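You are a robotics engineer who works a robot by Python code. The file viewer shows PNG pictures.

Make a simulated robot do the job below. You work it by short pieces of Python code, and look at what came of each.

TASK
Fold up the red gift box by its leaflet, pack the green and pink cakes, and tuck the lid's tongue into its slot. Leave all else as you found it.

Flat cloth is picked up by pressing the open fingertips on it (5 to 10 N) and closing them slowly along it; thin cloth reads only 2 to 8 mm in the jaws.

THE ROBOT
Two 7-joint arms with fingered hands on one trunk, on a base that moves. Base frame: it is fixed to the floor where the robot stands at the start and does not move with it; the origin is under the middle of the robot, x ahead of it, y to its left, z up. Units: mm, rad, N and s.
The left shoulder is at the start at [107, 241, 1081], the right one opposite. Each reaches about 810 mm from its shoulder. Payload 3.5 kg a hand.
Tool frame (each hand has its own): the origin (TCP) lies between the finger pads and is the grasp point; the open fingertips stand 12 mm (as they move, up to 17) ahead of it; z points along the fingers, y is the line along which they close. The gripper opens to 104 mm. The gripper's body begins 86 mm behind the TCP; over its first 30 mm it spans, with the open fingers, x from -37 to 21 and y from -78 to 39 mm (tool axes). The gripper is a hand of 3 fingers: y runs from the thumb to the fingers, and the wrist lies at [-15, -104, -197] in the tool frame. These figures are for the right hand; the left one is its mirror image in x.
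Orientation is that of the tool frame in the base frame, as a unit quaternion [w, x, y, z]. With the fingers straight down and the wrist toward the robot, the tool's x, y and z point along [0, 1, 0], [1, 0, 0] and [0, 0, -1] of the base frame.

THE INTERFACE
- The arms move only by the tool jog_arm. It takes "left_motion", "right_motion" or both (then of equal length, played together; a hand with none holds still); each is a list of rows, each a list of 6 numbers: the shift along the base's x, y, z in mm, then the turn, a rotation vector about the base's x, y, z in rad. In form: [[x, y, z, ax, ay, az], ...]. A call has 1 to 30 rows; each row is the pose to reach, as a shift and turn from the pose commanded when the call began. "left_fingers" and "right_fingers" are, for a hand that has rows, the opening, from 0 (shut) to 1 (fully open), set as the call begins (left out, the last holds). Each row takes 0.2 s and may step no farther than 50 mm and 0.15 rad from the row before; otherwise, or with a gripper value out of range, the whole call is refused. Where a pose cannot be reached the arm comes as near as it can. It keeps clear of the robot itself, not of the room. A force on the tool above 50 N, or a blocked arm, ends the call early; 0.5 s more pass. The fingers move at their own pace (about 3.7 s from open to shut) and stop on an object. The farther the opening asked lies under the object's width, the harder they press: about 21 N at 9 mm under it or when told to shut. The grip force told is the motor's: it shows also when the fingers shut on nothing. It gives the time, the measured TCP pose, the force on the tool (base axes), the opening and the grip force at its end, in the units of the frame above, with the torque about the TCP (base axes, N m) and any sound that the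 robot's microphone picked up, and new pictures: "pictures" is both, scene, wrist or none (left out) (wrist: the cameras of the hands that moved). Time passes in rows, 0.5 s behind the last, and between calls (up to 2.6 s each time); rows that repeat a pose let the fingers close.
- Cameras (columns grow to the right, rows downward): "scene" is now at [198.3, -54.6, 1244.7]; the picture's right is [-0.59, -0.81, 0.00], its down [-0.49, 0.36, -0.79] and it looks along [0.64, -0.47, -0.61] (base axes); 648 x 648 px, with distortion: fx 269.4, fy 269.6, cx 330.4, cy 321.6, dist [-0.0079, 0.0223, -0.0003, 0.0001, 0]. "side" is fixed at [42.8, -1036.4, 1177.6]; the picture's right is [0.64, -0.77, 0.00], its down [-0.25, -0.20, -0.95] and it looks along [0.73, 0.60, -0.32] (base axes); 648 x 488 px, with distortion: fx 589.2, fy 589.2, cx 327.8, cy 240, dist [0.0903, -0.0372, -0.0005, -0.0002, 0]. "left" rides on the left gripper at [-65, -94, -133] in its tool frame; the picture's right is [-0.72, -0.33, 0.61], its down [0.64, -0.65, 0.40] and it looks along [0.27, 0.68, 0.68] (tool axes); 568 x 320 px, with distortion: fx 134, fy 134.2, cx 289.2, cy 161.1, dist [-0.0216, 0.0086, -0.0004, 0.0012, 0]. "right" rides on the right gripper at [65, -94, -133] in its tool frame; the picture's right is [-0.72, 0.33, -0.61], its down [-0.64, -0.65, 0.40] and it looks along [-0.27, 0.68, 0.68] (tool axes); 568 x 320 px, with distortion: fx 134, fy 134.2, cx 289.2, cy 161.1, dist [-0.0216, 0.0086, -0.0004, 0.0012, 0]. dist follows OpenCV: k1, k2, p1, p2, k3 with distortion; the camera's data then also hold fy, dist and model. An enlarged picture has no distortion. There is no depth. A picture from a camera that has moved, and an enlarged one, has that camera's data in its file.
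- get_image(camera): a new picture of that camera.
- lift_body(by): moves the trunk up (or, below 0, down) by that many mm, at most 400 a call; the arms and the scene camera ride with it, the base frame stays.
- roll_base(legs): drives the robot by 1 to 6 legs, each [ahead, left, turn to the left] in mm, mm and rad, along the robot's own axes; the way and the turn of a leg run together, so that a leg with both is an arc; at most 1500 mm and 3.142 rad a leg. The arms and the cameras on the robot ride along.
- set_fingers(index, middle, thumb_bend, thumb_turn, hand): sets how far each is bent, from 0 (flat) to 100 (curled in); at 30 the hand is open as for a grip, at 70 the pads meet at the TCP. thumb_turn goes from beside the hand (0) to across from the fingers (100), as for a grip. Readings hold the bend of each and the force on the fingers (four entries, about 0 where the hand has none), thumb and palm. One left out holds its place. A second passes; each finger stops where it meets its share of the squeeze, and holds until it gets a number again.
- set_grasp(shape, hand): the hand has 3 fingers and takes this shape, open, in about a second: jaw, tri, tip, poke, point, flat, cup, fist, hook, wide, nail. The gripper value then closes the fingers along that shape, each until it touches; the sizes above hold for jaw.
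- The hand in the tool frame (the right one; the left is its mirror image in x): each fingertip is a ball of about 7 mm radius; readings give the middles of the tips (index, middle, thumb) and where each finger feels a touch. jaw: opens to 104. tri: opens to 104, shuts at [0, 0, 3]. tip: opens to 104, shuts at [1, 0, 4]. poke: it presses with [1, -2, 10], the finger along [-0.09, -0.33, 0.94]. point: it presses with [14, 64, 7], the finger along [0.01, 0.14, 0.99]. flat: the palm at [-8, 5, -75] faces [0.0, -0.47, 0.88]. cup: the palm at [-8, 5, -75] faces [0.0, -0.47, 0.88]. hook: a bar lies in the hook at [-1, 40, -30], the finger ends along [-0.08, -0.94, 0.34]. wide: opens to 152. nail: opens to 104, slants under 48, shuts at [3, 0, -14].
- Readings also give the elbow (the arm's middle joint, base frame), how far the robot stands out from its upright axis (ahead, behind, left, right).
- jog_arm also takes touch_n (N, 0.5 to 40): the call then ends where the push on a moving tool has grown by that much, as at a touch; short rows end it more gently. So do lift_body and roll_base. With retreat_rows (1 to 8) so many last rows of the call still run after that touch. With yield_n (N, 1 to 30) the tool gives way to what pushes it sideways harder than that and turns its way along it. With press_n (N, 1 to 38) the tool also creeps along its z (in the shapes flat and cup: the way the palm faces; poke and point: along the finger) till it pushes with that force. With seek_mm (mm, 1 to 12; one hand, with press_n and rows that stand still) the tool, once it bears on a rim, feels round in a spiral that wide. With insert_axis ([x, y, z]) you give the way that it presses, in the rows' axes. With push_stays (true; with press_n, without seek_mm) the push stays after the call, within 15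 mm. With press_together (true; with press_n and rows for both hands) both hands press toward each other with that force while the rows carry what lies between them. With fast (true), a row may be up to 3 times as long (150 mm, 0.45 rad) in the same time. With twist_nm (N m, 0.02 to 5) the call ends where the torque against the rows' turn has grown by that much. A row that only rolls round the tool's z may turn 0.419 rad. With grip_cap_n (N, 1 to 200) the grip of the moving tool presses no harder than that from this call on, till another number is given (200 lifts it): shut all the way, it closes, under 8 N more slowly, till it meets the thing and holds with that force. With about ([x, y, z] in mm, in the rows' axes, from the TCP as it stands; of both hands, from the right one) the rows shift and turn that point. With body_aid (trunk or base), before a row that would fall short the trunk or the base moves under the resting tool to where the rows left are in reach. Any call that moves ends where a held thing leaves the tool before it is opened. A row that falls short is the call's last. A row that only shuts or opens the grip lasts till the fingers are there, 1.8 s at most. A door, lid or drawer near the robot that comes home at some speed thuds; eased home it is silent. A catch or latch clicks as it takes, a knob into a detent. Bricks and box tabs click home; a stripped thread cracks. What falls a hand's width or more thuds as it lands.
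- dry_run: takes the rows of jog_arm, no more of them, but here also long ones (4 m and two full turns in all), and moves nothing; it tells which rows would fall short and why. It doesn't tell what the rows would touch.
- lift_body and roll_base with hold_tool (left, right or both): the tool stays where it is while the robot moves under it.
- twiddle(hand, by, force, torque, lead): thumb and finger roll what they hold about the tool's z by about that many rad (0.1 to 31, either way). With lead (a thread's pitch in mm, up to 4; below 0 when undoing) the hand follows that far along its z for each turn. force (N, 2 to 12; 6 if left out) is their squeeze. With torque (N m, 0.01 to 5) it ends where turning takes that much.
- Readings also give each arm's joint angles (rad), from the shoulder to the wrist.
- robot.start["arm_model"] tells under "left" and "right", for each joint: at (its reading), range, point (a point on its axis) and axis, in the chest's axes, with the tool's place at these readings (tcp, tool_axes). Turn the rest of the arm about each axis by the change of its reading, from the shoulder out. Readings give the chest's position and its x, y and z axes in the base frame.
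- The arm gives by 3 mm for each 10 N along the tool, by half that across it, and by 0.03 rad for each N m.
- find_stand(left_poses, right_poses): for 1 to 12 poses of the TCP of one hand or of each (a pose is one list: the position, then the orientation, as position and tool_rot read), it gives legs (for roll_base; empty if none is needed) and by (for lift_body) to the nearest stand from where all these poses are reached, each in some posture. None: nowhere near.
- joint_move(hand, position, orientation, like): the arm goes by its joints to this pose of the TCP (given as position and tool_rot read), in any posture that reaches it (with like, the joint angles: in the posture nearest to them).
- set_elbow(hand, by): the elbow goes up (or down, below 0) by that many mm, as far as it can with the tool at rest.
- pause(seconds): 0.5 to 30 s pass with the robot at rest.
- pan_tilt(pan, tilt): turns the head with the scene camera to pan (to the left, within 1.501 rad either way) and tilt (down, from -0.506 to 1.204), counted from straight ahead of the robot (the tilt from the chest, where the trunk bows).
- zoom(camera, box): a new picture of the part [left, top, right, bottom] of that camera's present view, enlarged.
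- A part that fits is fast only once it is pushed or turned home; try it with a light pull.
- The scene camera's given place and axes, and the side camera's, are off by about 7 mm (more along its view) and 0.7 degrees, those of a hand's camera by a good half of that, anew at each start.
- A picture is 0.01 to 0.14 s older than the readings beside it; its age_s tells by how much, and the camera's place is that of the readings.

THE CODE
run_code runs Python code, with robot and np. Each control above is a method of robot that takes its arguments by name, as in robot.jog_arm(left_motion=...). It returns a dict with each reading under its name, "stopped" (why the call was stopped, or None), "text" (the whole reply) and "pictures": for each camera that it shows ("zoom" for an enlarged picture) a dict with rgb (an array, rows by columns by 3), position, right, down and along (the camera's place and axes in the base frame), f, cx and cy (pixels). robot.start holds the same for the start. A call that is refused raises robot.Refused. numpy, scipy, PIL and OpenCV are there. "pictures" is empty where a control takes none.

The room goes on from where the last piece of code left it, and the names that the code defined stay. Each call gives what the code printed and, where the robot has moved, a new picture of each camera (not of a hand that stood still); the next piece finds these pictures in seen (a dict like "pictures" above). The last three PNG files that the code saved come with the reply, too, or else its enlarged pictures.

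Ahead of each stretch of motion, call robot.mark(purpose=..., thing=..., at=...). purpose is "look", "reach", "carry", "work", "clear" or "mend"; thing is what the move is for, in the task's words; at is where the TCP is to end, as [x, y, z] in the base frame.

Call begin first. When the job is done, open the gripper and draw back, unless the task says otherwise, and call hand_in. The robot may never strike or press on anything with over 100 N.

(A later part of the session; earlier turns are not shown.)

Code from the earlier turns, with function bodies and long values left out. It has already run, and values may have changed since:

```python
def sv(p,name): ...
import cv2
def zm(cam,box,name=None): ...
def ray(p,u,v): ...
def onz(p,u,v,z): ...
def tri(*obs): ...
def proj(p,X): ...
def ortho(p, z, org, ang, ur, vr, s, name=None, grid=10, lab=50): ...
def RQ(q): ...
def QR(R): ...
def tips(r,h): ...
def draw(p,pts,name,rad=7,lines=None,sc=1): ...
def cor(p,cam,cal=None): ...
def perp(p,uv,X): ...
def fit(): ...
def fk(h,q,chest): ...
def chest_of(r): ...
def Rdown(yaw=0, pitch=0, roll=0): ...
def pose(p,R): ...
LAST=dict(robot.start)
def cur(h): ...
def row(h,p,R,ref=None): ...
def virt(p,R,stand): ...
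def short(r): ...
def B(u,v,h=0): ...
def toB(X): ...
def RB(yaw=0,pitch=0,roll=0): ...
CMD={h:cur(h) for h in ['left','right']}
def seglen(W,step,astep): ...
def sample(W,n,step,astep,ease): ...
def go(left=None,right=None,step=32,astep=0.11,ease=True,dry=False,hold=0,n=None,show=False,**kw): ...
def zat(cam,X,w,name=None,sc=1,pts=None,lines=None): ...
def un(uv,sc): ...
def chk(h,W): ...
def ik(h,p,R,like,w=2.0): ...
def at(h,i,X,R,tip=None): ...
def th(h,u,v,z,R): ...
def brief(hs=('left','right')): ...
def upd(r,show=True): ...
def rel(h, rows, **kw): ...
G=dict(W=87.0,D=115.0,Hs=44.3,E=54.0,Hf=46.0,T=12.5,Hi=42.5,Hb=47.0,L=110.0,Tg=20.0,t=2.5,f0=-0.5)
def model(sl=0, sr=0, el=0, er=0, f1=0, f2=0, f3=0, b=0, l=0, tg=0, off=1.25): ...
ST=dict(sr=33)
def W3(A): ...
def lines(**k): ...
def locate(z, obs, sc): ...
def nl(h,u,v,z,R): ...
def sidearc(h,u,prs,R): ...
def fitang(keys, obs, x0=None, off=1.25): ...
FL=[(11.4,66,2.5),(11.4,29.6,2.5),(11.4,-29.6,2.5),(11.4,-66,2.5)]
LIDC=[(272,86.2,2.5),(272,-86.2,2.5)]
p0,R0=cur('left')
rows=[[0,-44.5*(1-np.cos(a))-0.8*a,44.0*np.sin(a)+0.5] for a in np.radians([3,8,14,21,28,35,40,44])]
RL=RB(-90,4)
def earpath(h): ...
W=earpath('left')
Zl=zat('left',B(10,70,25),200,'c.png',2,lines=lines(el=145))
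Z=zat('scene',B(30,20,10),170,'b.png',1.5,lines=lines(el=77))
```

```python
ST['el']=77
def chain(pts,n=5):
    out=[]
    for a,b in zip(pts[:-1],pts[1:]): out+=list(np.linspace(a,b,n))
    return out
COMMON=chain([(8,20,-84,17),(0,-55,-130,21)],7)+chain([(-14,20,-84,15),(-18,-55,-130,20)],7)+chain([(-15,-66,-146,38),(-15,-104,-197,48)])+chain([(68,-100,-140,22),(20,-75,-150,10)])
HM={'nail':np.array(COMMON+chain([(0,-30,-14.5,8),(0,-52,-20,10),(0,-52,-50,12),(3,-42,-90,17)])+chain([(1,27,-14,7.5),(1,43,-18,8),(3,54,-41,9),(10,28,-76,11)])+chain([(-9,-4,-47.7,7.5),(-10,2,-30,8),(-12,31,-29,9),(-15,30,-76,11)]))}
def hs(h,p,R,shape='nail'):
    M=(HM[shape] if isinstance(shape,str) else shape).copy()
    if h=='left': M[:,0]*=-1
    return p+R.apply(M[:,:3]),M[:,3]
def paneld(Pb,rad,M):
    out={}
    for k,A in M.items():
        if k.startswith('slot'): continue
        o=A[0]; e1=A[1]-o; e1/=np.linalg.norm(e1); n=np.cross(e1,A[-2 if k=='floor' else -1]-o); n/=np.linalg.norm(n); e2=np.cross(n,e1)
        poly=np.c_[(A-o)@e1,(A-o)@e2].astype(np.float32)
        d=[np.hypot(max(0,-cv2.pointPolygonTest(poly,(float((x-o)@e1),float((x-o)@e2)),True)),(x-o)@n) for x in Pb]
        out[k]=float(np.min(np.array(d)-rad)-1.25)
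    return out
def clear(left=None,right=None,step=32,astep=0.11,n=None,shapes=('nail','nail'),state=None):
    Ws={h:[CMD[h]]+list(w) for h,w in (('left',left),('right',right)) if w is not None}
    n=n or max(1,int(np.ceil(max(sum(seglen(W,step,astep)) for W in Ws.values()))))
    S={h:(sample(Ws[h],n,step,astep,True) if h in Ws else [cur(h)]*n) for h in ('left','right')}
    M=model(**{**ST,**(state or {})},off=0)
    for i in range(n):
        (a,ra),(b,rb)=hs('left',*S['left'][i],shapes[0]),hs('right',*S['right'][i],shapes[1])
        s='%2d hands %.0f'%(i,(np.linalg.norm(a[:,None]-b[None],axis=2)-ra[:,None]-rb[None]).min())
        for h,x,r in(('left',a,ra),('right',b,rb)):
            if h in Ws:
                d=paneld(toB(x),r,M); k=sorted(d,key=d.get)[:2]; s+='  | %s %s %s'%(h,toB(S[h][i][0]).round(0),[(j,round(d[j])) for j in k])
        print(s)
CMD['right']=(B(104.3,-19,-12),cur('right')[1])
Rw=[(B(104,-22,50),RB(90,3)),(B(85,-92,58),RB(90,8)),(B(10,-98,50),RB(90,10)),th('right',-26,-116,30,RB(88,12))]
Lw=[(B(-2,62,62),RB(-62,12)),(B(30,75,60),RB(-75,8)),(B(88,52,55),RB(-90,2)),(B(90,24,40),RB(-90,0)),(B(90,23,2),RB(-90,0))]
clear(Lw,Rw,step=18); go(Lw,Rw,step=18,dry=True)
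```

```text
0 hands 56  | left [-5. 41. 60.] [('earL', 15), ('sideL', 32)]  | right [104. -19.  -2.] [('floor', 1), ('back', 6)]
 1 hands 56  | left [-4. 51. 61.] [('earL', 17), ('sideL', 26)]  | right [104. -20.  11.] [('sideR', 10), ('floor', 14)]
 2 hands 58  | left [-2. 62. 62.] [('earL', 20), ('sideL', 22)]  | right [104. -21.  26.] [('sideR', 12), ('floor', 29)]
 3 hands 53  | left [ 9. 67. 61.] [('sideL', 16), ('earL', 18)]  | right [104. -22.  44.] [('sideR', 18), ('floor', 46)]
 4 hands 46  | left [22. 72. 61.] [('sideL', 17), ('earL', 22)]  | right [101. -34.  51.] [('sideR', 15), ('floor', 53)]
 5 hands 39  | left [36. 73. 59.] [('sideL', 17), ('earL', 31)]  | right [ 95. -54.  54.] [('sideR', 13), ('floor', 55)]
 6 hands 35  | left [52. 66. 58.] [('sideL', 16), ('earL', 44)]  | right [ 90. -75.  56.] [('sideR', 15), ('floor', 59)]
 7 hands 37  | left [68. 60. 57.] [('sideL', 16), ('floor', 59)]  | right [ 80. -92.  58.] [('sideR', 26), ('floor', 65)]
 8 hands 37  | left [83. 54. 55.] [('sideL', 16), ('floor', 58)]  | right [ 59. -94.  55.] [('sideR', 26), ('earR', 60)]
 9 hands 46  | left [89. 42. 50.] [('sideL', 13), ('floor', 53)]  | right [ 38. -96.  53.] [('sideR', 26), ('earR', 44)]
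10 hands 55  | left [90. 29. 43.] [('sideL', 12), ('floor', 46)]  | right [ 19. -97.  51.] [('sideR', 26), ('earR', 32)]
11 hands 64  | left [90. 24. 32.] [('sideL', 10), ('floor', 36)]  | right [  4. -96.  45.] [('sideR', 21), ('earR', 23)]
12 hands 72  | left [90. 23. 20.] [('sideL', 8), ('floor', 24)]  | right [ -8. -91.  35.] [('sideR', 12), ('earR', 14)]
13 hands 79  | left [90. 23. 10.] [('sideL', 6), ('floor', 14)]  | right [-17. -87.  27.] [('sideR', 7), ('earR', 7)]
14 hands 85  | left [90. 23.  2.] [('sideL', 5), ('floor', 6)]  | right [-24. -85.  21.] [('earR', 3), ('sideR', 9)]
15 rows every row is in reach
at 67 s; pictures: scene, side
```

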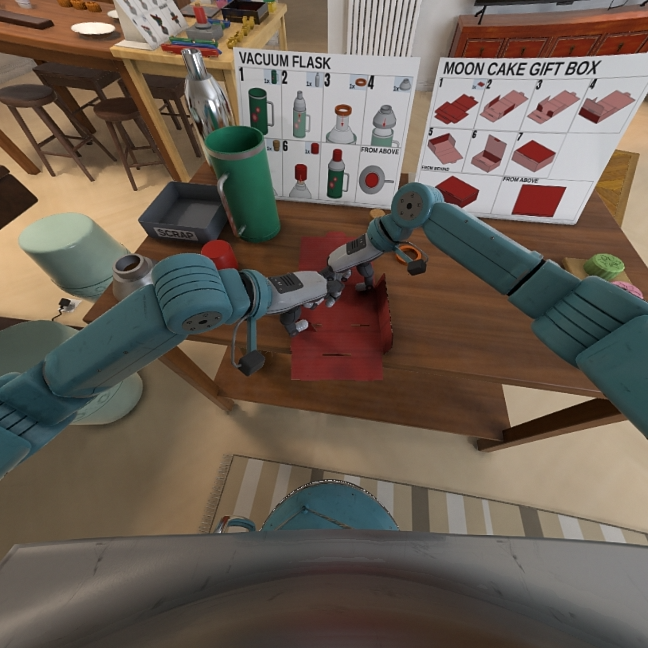

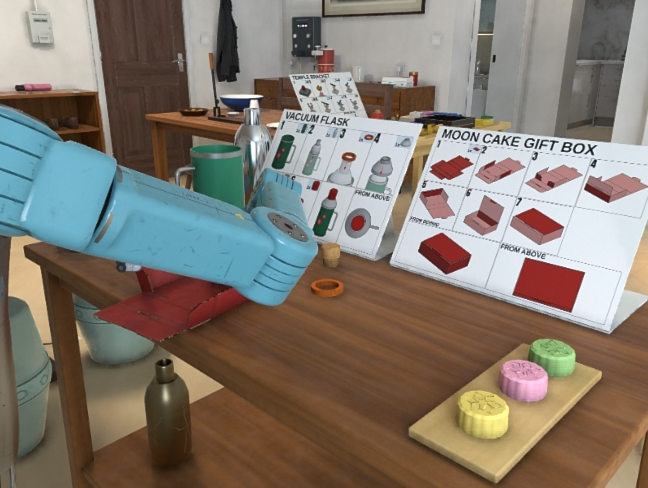

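```python
robot.mark(purpose='reach',thing='red gift box: floor and right ear',at=list(Rw[-1][0]))
go(Lw,Rw,step=18)
robot.mark(purpose='work',thing='red gift box: hold the floor down',at=list(B(90,23,-4)))
go(left=[CMD['left']],n=6,press_n=17,push_stays=True)
CMD['right']=cur('right')
W=[th('right',u,-v,z,RB(-y,p)) for u,v,z,y,p in [(-37,99,26,-84,16),(-35.4,80,26,-68,22),(-25.4,63.6,27,-48,25),(-8.5,54.5,28,-27,25),(10.6,55,28,-8,25),(17,58.5,28,-2,25)]]
clear(right=W,step=9,astep=0.1); go(right=W,step=9,astep=0.1,dry=True)
Z=zat('scene',B(30,-20,10),170,'b.png',1.5,lines=lines())
```

```text
t 70.0 stopped: None ["left joints allow a turn about the tool's z of: [0.873, -2.269]", "right joints allow a turn about the tool's z of: [1.92, -2.967]"]
left tcp [90.3 23.5  1.3] cmd [90. 23.  2.] F [-0.1, 0.1, -0.2] mF None w 42.3 ff [0.0, 0.1, 0.0, 0.0, 0.1, 0.0] tips [[89.0, -3.6, 14.9], [99.4, 27.7, 48.4], [87.9, 52.9, 16.7]] press None
right tcp [-24.3 -83.5  20.5] cmd [-24.2 -84.6  21.1] F [-0.3, -0.5, 0.6] mF None w 41.5 ff [0.0, 0.1, 0.0, 0.0, 0.0, 0.1] tips [[-24.1, -59.0, 39.7], [-15.5, -97.5, 66.3], [-25.5, -114.7, 29.3]] press None
t 71.8 stopped: None ["left joints allow a turn about the tool's z of: [0.698, -2.443]"]
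left tcp [90.5 22.1 -4.9] cmd [90.5 22.1 -4.9] F [-3.3, 0.7, 16.3] mF [-1.99, 1.66, 12.93] w 41.5 ff [9.1, 0.0, 0.1, 0.0, 7.4, 0.0] tips [[89.0, -4.7, 10.1], [99.2, 26.3, 42.2], [90.3, 51.7, 10.2]] press 17
   touch [[-5.0, 24.5, -6.6], None, [2.1, -25.2, -6.7]] [[85.5, -2.4, 1.7], None, [92.5, 47.3, 1.8]]
right tcp [-25.9 -83.2  21.5] cmd [-24.2 -84.6  21.1] F [-0.9, -0.1, -0.4] mF [-0.17, -0.12, -0.12] w 41.5 ff [0.0, 0.0, 0.0, 0.0, 0.0, 0.0] tips [[-25.8, -58.7, 40.7], [-17.2, -97.1, 67.3], [-27.0, -114.4, 30.3]] press None
 0 hands 86  | right [-28. -79.  21.] [('earR', 7), ('sideR', 14)]
 1 hands 87  | right [-30. -73.  20.] [('earR', 2), ('sideR', 19)]
 2 hands 87  | right [-33. -67.  19.] [('earR', -3), ('front', 17)]
 3 hands 81  | right [-29. -61.  21.] [('earR', -9), ('front', 15)]
 4 hands 75  | right [-26. -55.  22.] [('earR', -9), ('front', 14)]
 5 hands 68  | right [-21. -49.  23.] [('earR', -8), ('front', 12)]
 6 hands 58  | right [-14. -46.  24.] [('earR', -10), ('front', 10)]
 7 hands 49  | right [ -8. -42.  25.] [('earR', -8), ('front', 9)]
 8 hands 39  | right [ -0. -40.  26.] [('earR', -2), ('front', 9)]
 9 hands 30  | right [  8. -40.  26.] [('earR', 4), ('front', 10)]
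10 hands 22  | right [ 16. -40.  26.] [('earR', 10), ('front', 10)]
11 hands 16  | right [ 23. -41.  26.] [('front', 10), ('earR', 15)]
12 hands 12  | right [ 30. -45.  26.] [('front', 10), ('floor', 16)]
13 hands 10  | right [ 36. -48.  26.] [('front', 10), ('floor', 14)]
14 hands 11  | right [ 42. -51.  26.] [('front', 10), ('floor', 13)]
15 hands 14  | right [ 46. -54.  26.] [('front', 10), ('floor', 12)]
16 hands 17  | right [ 50. -58.  26.] [('front', 10), ('floor', 11)]
17 rows every row is in reach
at 72 s; pictures: scene, right, left, side, b.png
```

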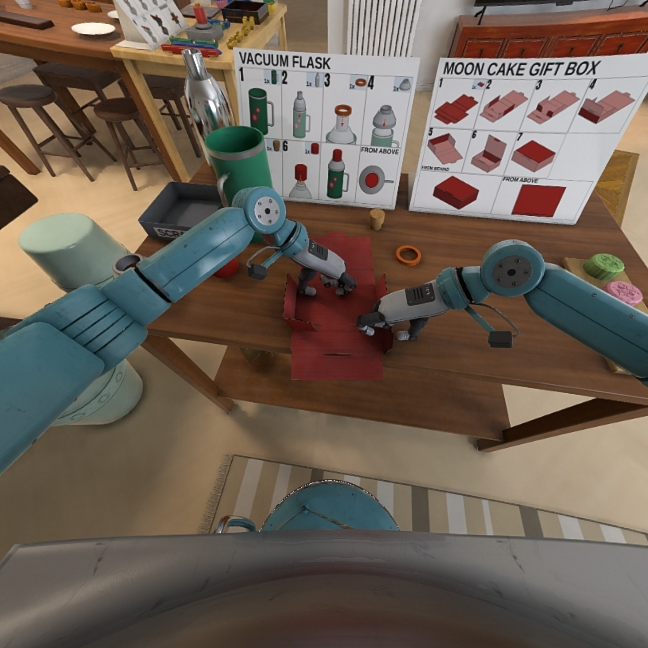

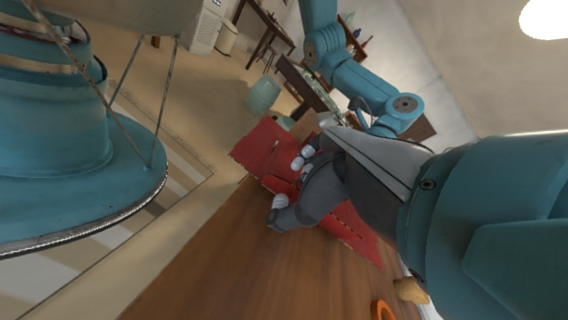

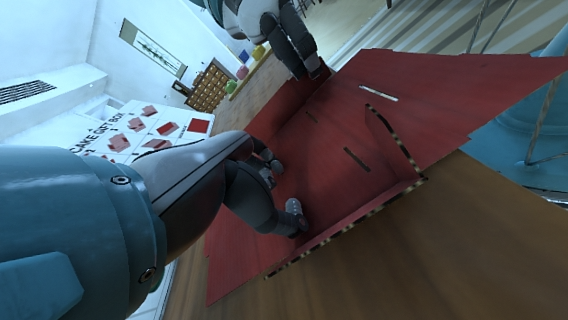

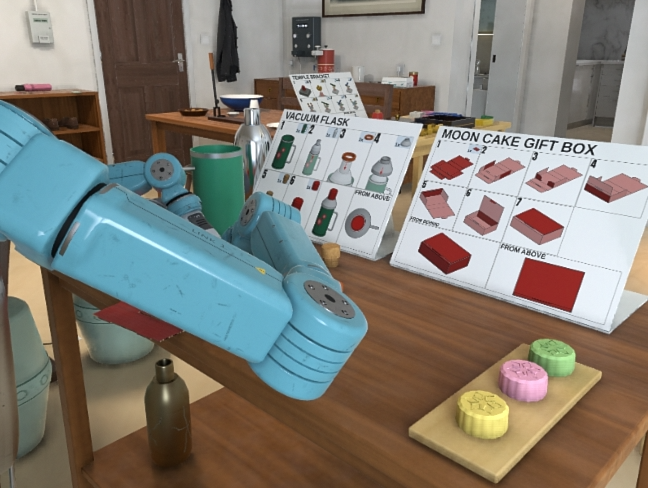

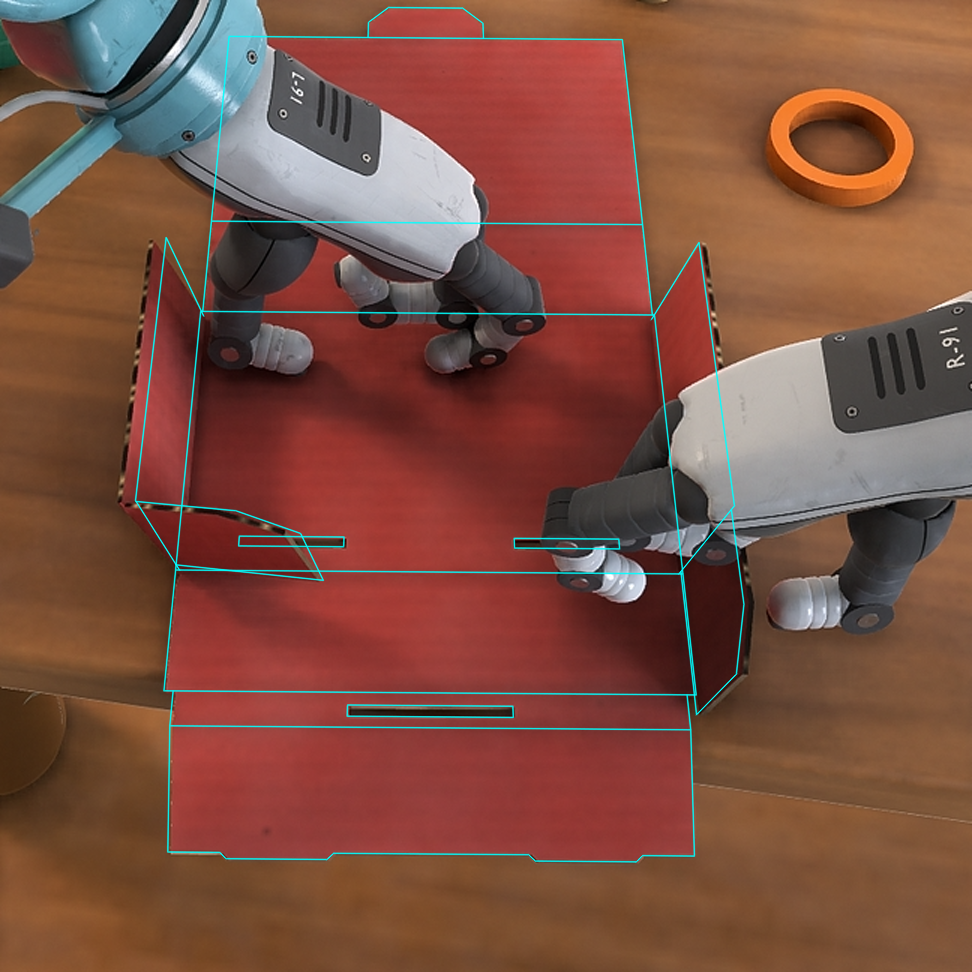

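```python
W=[th('right',u,-v,z,RB(-y,p)) for u,v,z,y,p in [(-37,99,28,-84,16),(-35.4,80,28,-68,22),(-25.4,63,28,-50,25),(-8.5,53,27.5,-30,25),(11,52.5,27,-12,25)]]
robot.mark(purpose='work',thing='red gift box: fold in the right ear',at=list(W[-1][0]))
go(right=W,step=9,astep=0.1)
Zr=zat('right',B(10,-70,25),200,'a.png',2,lines=lines(er=120))
W=[th('right',-20,-50,27,RB(16,22)),th('right',-105,-50,22,RB(22,20)),th('right',-119,-50,12,RB(22,20)),th('right',-119,-50,-8,RB(22,20)),th('right',-110,-50,-12,RB(22,20))]
chk('right',W+[th('right',-91,-50,-10,RB(22,20)),th('right',-70,-52,60,RB(10,20)),th('right',0,-55,90,RB(0,10)),th('right',40,-55,50,RB(0,0))])
```

```text
t 75.3 stopped: None ["right joints allow a turn about the tool's z of: [0.524, -5.411]"]
left tcp [90.7 22.1 -4.4] cmd [90.5 22.1 -4.9] F [-2.5, 2.3, 16.1] mF None w 41.9 ff [10.5, 0.0, 0.0, 0.0, 6.2, 0.0] tips [[89.5, -5.6, 9.8], [99.4, 26.6, 42.7], [89.7, 50.6, 10.0]] press 17
   touch [[-5.9, 24.2, -6.4], None, [1.5, -23.8, -6.6]] [[84.7, -2.0, 2.2], None, [92.2, 46.0, 2.0]]
right tcp [ 41.8 -48.7  23.8] cmd [ 43.  -46.4  25.4] F [0.0, 0.6, -0.2] mF None w 41.7 ff [0.1, 0.1, 0.0, 0.0, 0.3, 0.1] tips [[60.6, -44.1, 48.2], [20.1, -62.3, 65.2], [9.1, -53.6, 25.4]] press None
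   touch [None, None, [-1.3, -22.1, -7.1]] [None, None, [19.5, -54.6, 20.8]]
every row is in reach
at 76 s; pictures: scene, right, side, a.png
```

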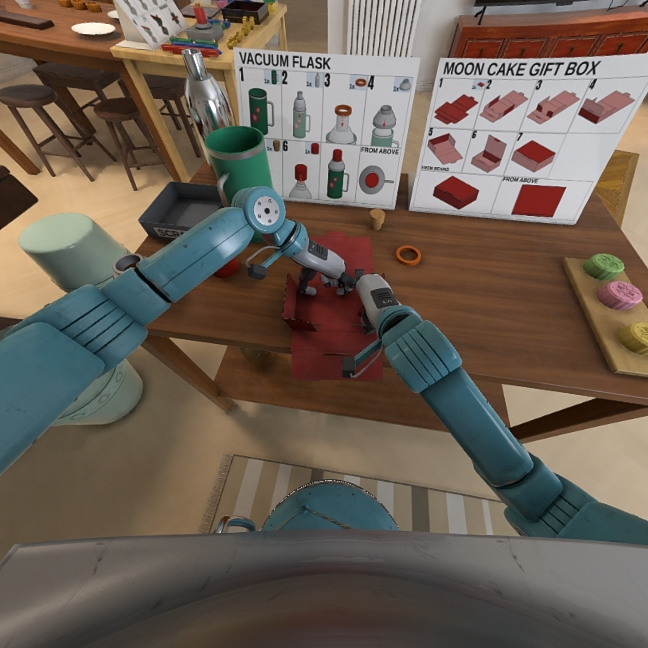

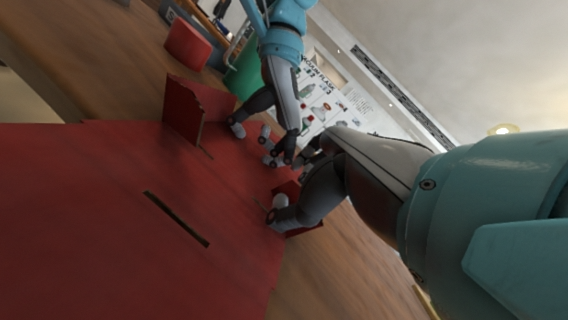

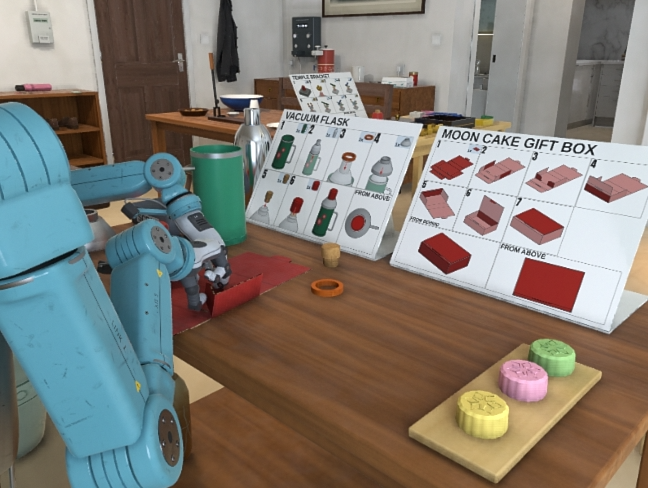

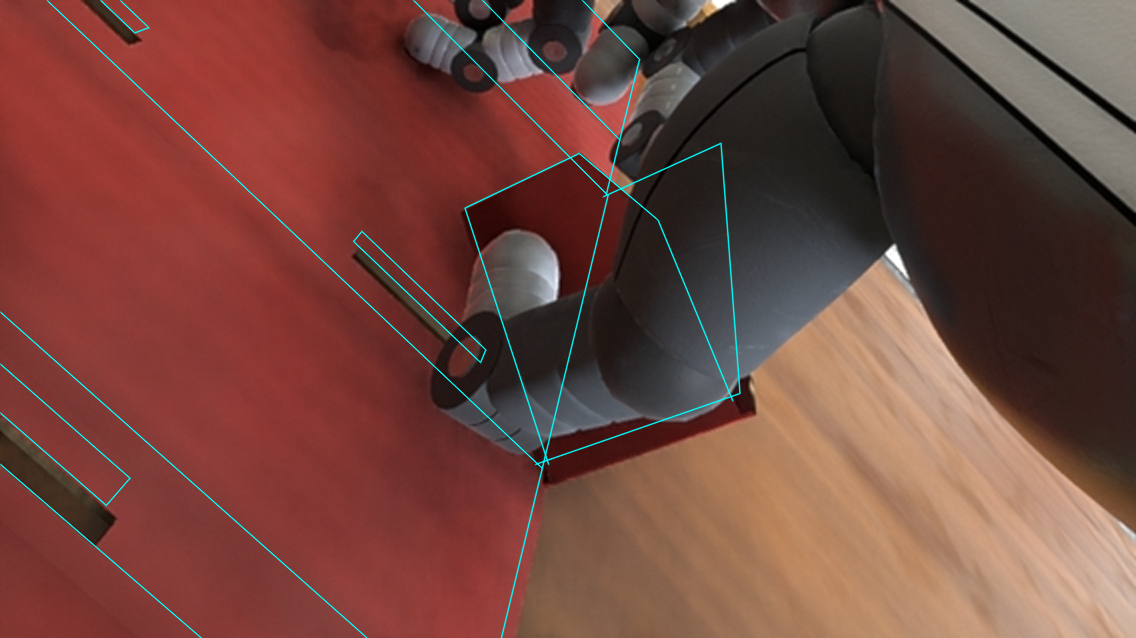

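```python
ST.update(er=77,sl=72,sr=75); print(LAST['right_elbow'],LAST['right_joint angles'])
W=[th('right',-18,-50,32,RB(16,24)),th('right',-40,-48,44,RB(20,22)),th('right',-85,-48,42,RB(22,20)),th('right',-116,-48,20,RB(22,20)),th('right',-120,-48,-4,RB(22,20)),th('right',-112,-48,-13,RB(22,20)),th('right',-95,-48,-13,RB(22,20))]
clear(right=W,step=15); go(right=W,step=15,dry=True)
```

```text
[304.7, -551.8, 786.9] [0.38, 0.22, -0.688, 2.204, -0.3, -1.229, 0.571]
 0 hands 9  | right [ 34. -45.  27.] [('earR', -10), ('front', 11)]
 1 hands 17  | right [ 23. -43.  28.] [('earR', -9), ('front', 13)]
 2 hands 27  | right [ 10. -41.  32.] [('earR', 2), ('front', 17)]
 3 hands 37  | right [ -5. -38.  38.] [('earR', 10), ('top', 25)]
 4 hands 52  | right [-22. -37.  40.] [('earR', 16), ('inner', 27)]
 5 hands 68  | right [-40. -37.  39.] [('earR', 16), ('inner', 26)]
 6 hands 85  | right [-58. -37.  35.] [('earR', 24), ('inner', 24)]
 7 hands 99  | right [-74. -37.  24.] [('inner', 17), ('earR', 29)]
 8 hands 112  | right [-86. -37.  13.] [('inner', 11), ('top', 26)]
 9 hands 116  | right [-89. -37.  -3.] [('inner', 7), ('top', 12)]
10 hands 114  | right [-84. -37. -15.] [('inner', -3), ('top', 0)]
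11 hands 105  | right [-74. -37. -17.] [('top', -5), ('inner', -3)]
12 hands 97  | right [-65. -37. -17.] [('front', -5), ('top', -5)]
13 rows every row is in reach
at 76 s; pictures: scene, side
```

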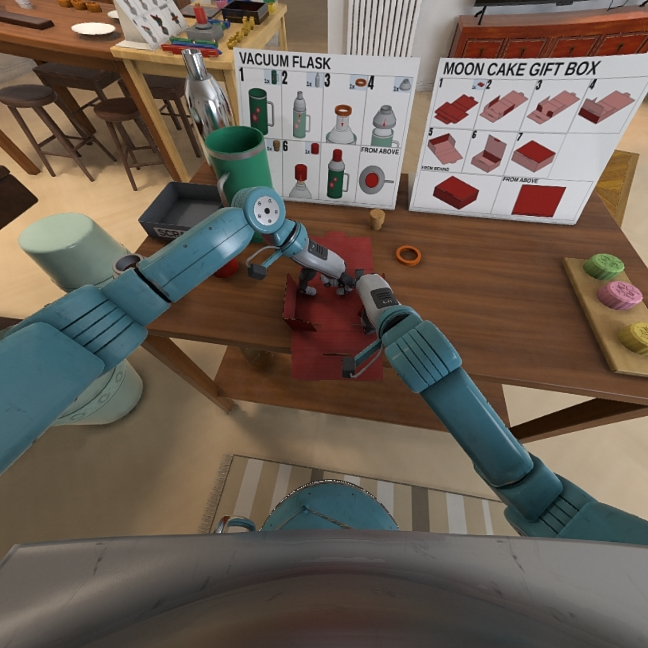

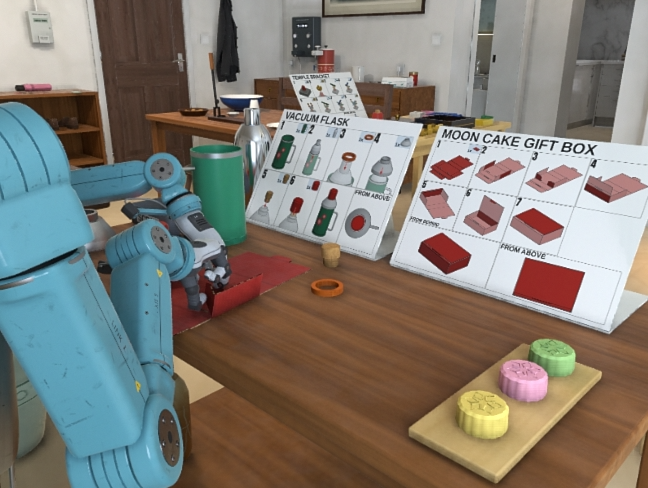

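```python
def flap(f1,f2,f3,r,d=8.2):
    o=np.array([G['f0'],1.25]);a=0
    for da,ln in((f1,G['Hf']),(f2,G['T']),(f3,r)):
        a+=np.radians(da); o=o+ln*np.array([-np.cos(a),np.sin(a)])
    return o-d*np.array([np.sin(a),np.cos(a)])
V0=-50
W=[th('right',-18,-50,32,RB(16,25)),th('right',-40,V0,44,RB(20,26)),th('right',-85,V0,40,RB(26,28)),th('right',-114,V0,20,RB(28,30)),th('right',-118,V0,-2,RB(28,30)),th('right',-110,V0,-10,RB(28,30)),th('right',-93,V0,-10,RB(28,30))]
sts=[(8,4,3,33,28,29),(20,10,7,32,26,27),(35,13,9,31,22,22),(50,13,9,31,17,16),(65,13,9,31,11,8),(78,14,10,31,5,0),(88,16,12,31,0,-8)]
A4=[]
for f1,f2,f3,r_,y,p in sts:
    u,z=flap(f1,f2,f3,r_); A4.append(th('right',u,V0-6*f1/88,z,RB(y,p)))
    x,rad=hs('right',*A4[-1]); k=len(COMMON); x=np.delete(x,[k,k+1],0); rad=np.delete(rad,[k,k+1]); a,ra=hs('left',*cur('left'))
    d=paneld(toB(x),rad,model(**{**ST,'f1':f1,'f2':f2,'f3':f3},off=0)); print(f1,round(u,1),round(z,1),sorted([(round(v),k) for k,v in d.items()])[:3],'hands',round((np.linalg.norm(a[:,None]-x[None],axis=2)-ra[:,None]-rad[None]).min()))
clear(right=W,step=15); chk('right',W+A4)
```

```text
8 -92.3 10.9 [(4, 'inner'), (19, 'top'), (21, 'front')] hands 99
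20 -85.0 35.9 [(7, 'inner'), (26, 'earR'), (31, 'top')] hands 89
35 -70.3 58.5 [(8, 'inner'), (28, 'earR'), (29, 'top')] hands 72
50 -53.1 74.6 [(9, 'inner'), (28, 'top'), (36, 'earR')] hands 56
65 -32.4 85.7 [(10, 'inner'), (27, 'top'), (39, 'front')] hands 40
78 -11.2 90.8 [(10, 'inner'), (26, 'top'), (35, 'earR')] hands 33
88 7.1 90.8 [(10, 'inner'), (25, 'top'), (35, 'earR')] hands 30
 0 hands 9  | right [ 35. -45.  27.] [('earR', -10), ('front', 11)]
 1 hands 17  | right [ 24. -43.  29.] [('earR', -8), ('front', 12)]
 2 hands 28  | right [ 11. -41.  32.] [('earR', 2), ('front', 16)]
 3 hands 40  | right [ -3. -40.  40.] [('earR', 10), ('top', 23)]
 4 hands 54  | right [-19. -39.  42.] [('earR', 18), ('inner', 25)]
 5 hands 72  | right [-38. -38.  41.] [('earR', 18), ('inner', 23)]
 6 hands 90  | right [-56. -36.  40.] [('inner', 20), ('earR', 30)]
 7 hands 106  | right [-71. -36.  30.] [('inner', 15), ('earR', 37)]
 8 hands 121  | right [-85. -35.  20.] [('inner', 10), ('top', 37)]
 9 hands 125  | right [-88. -35.   4.] [('inner', 5), ('top', 24)]
10 hands 121  | right [-83. -35.  -7.] [('inner', 4), ('top', 12)]
11 hands 111  | right [-72. -35.  -9.] [('inner', 3), ('top', 7)]
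12 hands 103  | right [-64. -35.  -9.] [('inner', 3), ('top', 7)]
every row is in reach
at 76 s; pictures: scene, side
```

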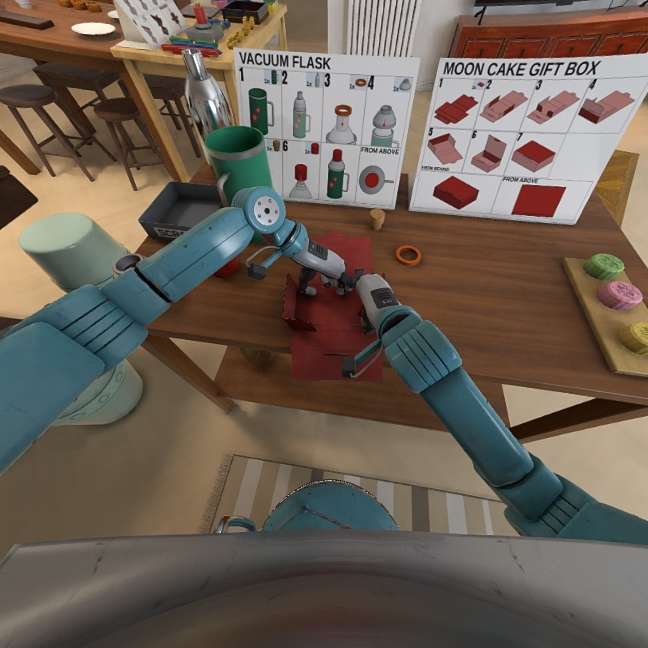

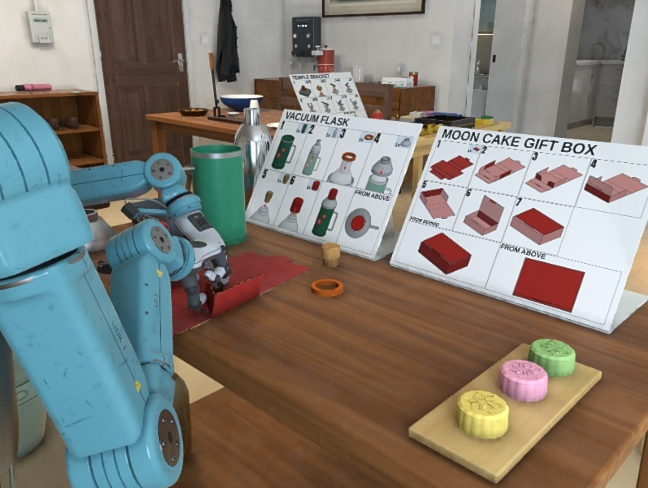

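```python
robot.mark(purpose='reach',thing='red gift box: front flap',at=list(W[-1][0]))
go(right=W,step=14)
Z0=zat('scene',B(0,0,20),170,'a.png',1.5,lines=lines())
t=toB(tips(LAST,'right')[2]); assert t[2]<-6 and LAST['right_finger forces'][4]<0.5
robot.mark(purpose='work',thing='red gift box: fold up the front wall',at=list(A4[-1][0]))
go(right=A4[:4],step=9)
ST.update(f1=50,f2=13,f3=9)
Z=zat('scene',B(0,0,20),170,'b.png',1.5,lines=lines())
Zl=zat('left',B(0,0,25),260,'c.png',2,lines=lines())
```

```text
t 78.9 stopped: None ["right joints allow a turn about the tool's z of: [0.349, -4.712]"]
left tcp [90.4 22.5 -5.3] cmd [90.5 22.1 -4.9] F [-0.6, 1.6, 16.1] mF None w 43.3 ff [13.5, 0.0, 0.0, 0.0, 2.4, 0.1] tips [[89.3, -6.9, 8.6], [99.2, 27.2, 41.8], [85.9, 52.0, 9.6]] press 17
   touch [[-5.6, 25.1, -7.0], None, [0.0, -25.3, -6.5]] [[84.7, -2.5, 2.0], None, [90.5, 47.9, 0.9]]
right tcp [-63.6 -38.4  -9.2] cmd [-63.9 -35.3  -8.7] F [-0.7, -0.7, -1.2] mF None w 42.3 ff [0.1, 0.1, 0.0, 0.0, 0.1, 0.0] tips [[-48.7, -29.8, 16.7], [-83.7, -59.0, 30.0], [-92.7, -53.0, -10.4]] press None
t 81.6 stopped: None ["right joints allow a turn about the tool's z of: [0.698, -4.712]"]
left tcp [90.4 22.4 -5.5] cmd [90.5 22.1 -4.9] F [0.1, 0.9, 15.6] mF None w 42.3 ff [11.7, 0.0, 0.0, 0.0, 4.2, 0.1] tips [[89.4, -7.0, 8.4], [99.1, 27.1, 41.6], [88.3, 51.4, 8.6]] press 17
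   touch [[-4.6, 25.1, -6.7], None, [1.1, -27.0, -7.9]] [[85.8, -2.6, 1.5], None, [91.5, 49.5, 2.1]]
right tcp [-22.8 -48.2  65.1] cmd [-22.3 -44.7  67.9] F [-0.1, 0.2, -0.5] mF None w 41.5 ff [0.1, 0.0, 0.0, 0.1, 1.0, 0.1] tips [[-1.1, -40.9, 86.2], [-36.8, -61.7, 109.7], [-53.0, -56.2, 72.0]] press None
   touch [None, None, [-1.0, -21.1, -16.3]] [None, None, [-46.3, -56.4, 74.8]]
at 82 s; pictures: scene, right, side, a.png, b.png, c.png
```

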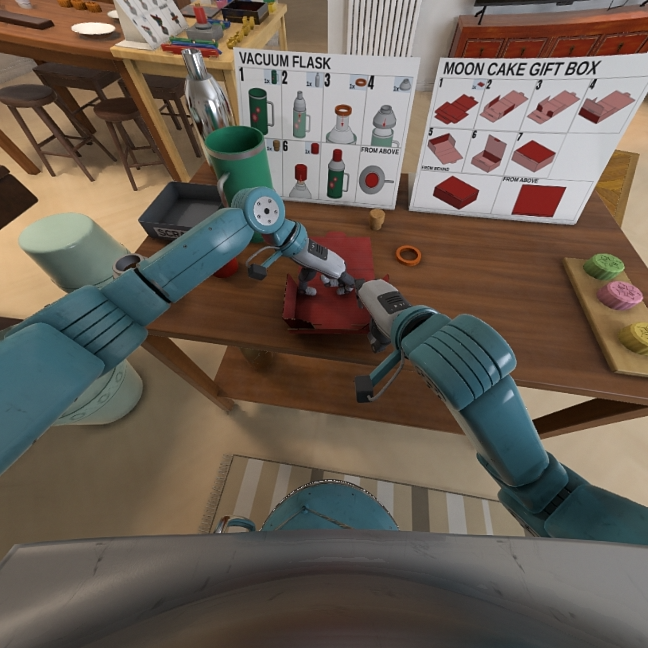

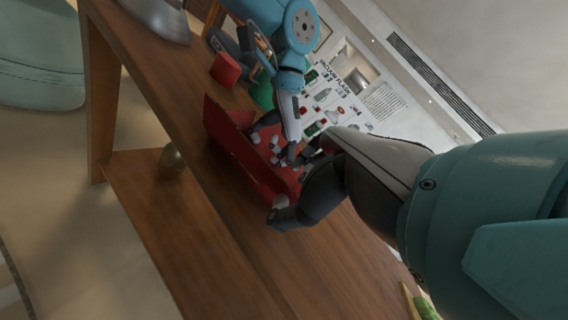

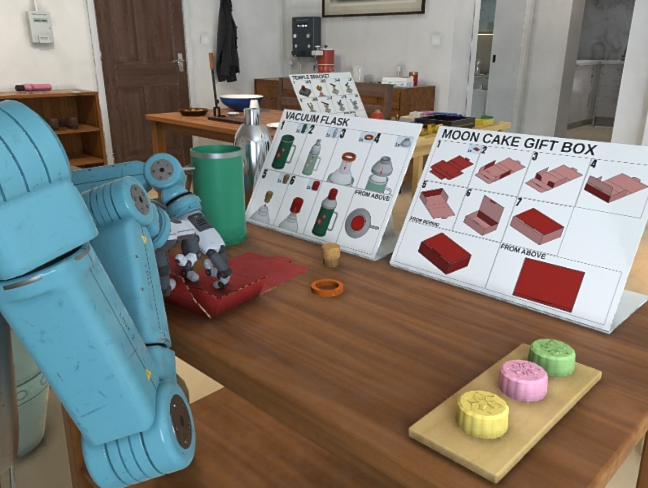

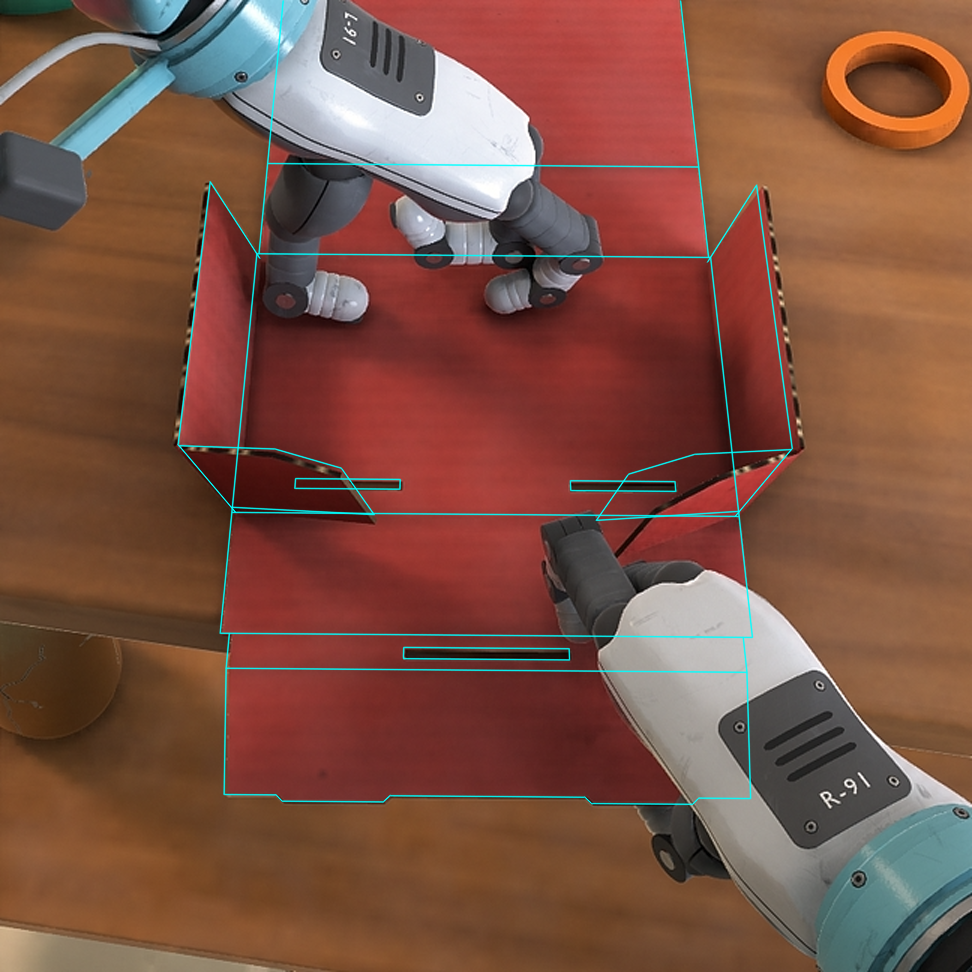

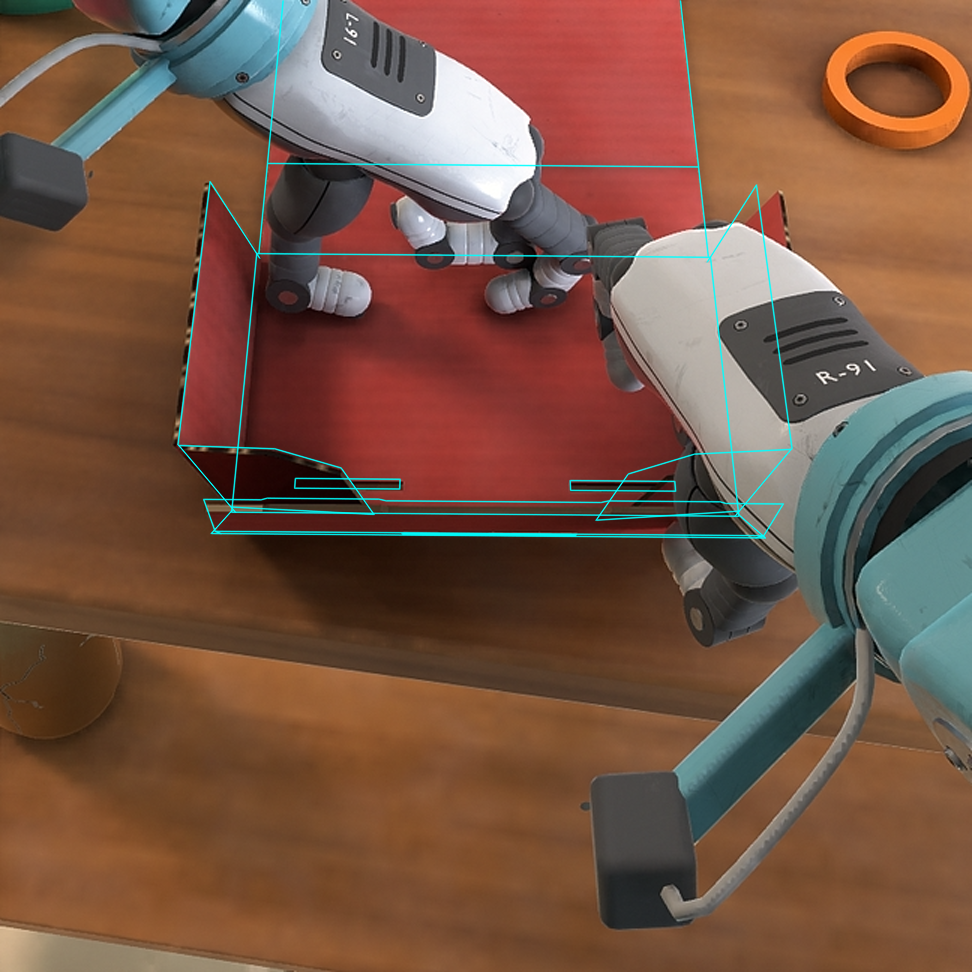

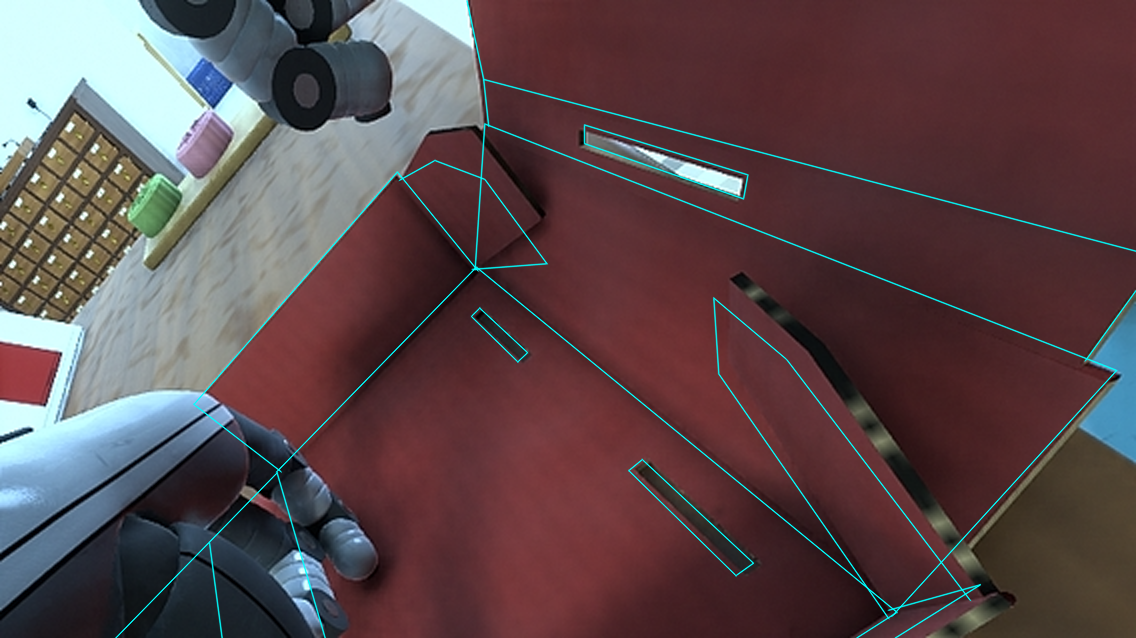

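```python
CMD['right']=cur('right')
go(right=A4[4:],step=7)
ST.update(f1=88,f2=16,f3=12,el=90,er=90,sr=70)
Z=zat('scene',B(0,0,20),170,'a.png',1.5,lines=lines())
Zl=zat('left',B(0,0,35),300,'b.png',2,lines=lines())
Zs=zat('side',B(10,-60,45),130,'c.png',2,lines=lines())
```

```text
t 84.0 stopped: None ["right joints allow a turn about the tool's z of: [2.269, -3.84]"]
left tcp [90.4 22.  -5.2] cmd [90.5 22.1 -4.9] F [-0.2, 0.0, 17.1] mF None w 41.7 ff [12.7, 0.1, 0.0, 0.0, 4.4, 0.0] tips [[90.0, -5.0, 8.8], [99.0, 26.7, 41.9], [89.5, 51.1, 9.1]] press 17
   touch [[-4.8, 25.0, -5.8], None, [2.0, -24.6, -7.2]] [[85.6, -2.9, 0.9], None, [92.3, 46.7, 1.7]]
right tcp [ 35.3 -56.7  73.3] cmd [ 33.6 -56.7  71.7] F [-2.1, 0.7, -0.3] mF None w 41.6 ff [0.1, 0.0, 0.0, 0.0, 0.9, 0.0] tips [[64.8, -56.1, 83.2], [37.7, -65.6, 121.1], [8.4, -53.4, 91.6]] press None
   touch [None, None, [1.9, -21.7, -12.2]] [None, None, [15.4, -54.8, 88.3]]
at 84 s; pictures: scene, right, side, a.png, b.png, c.png
```

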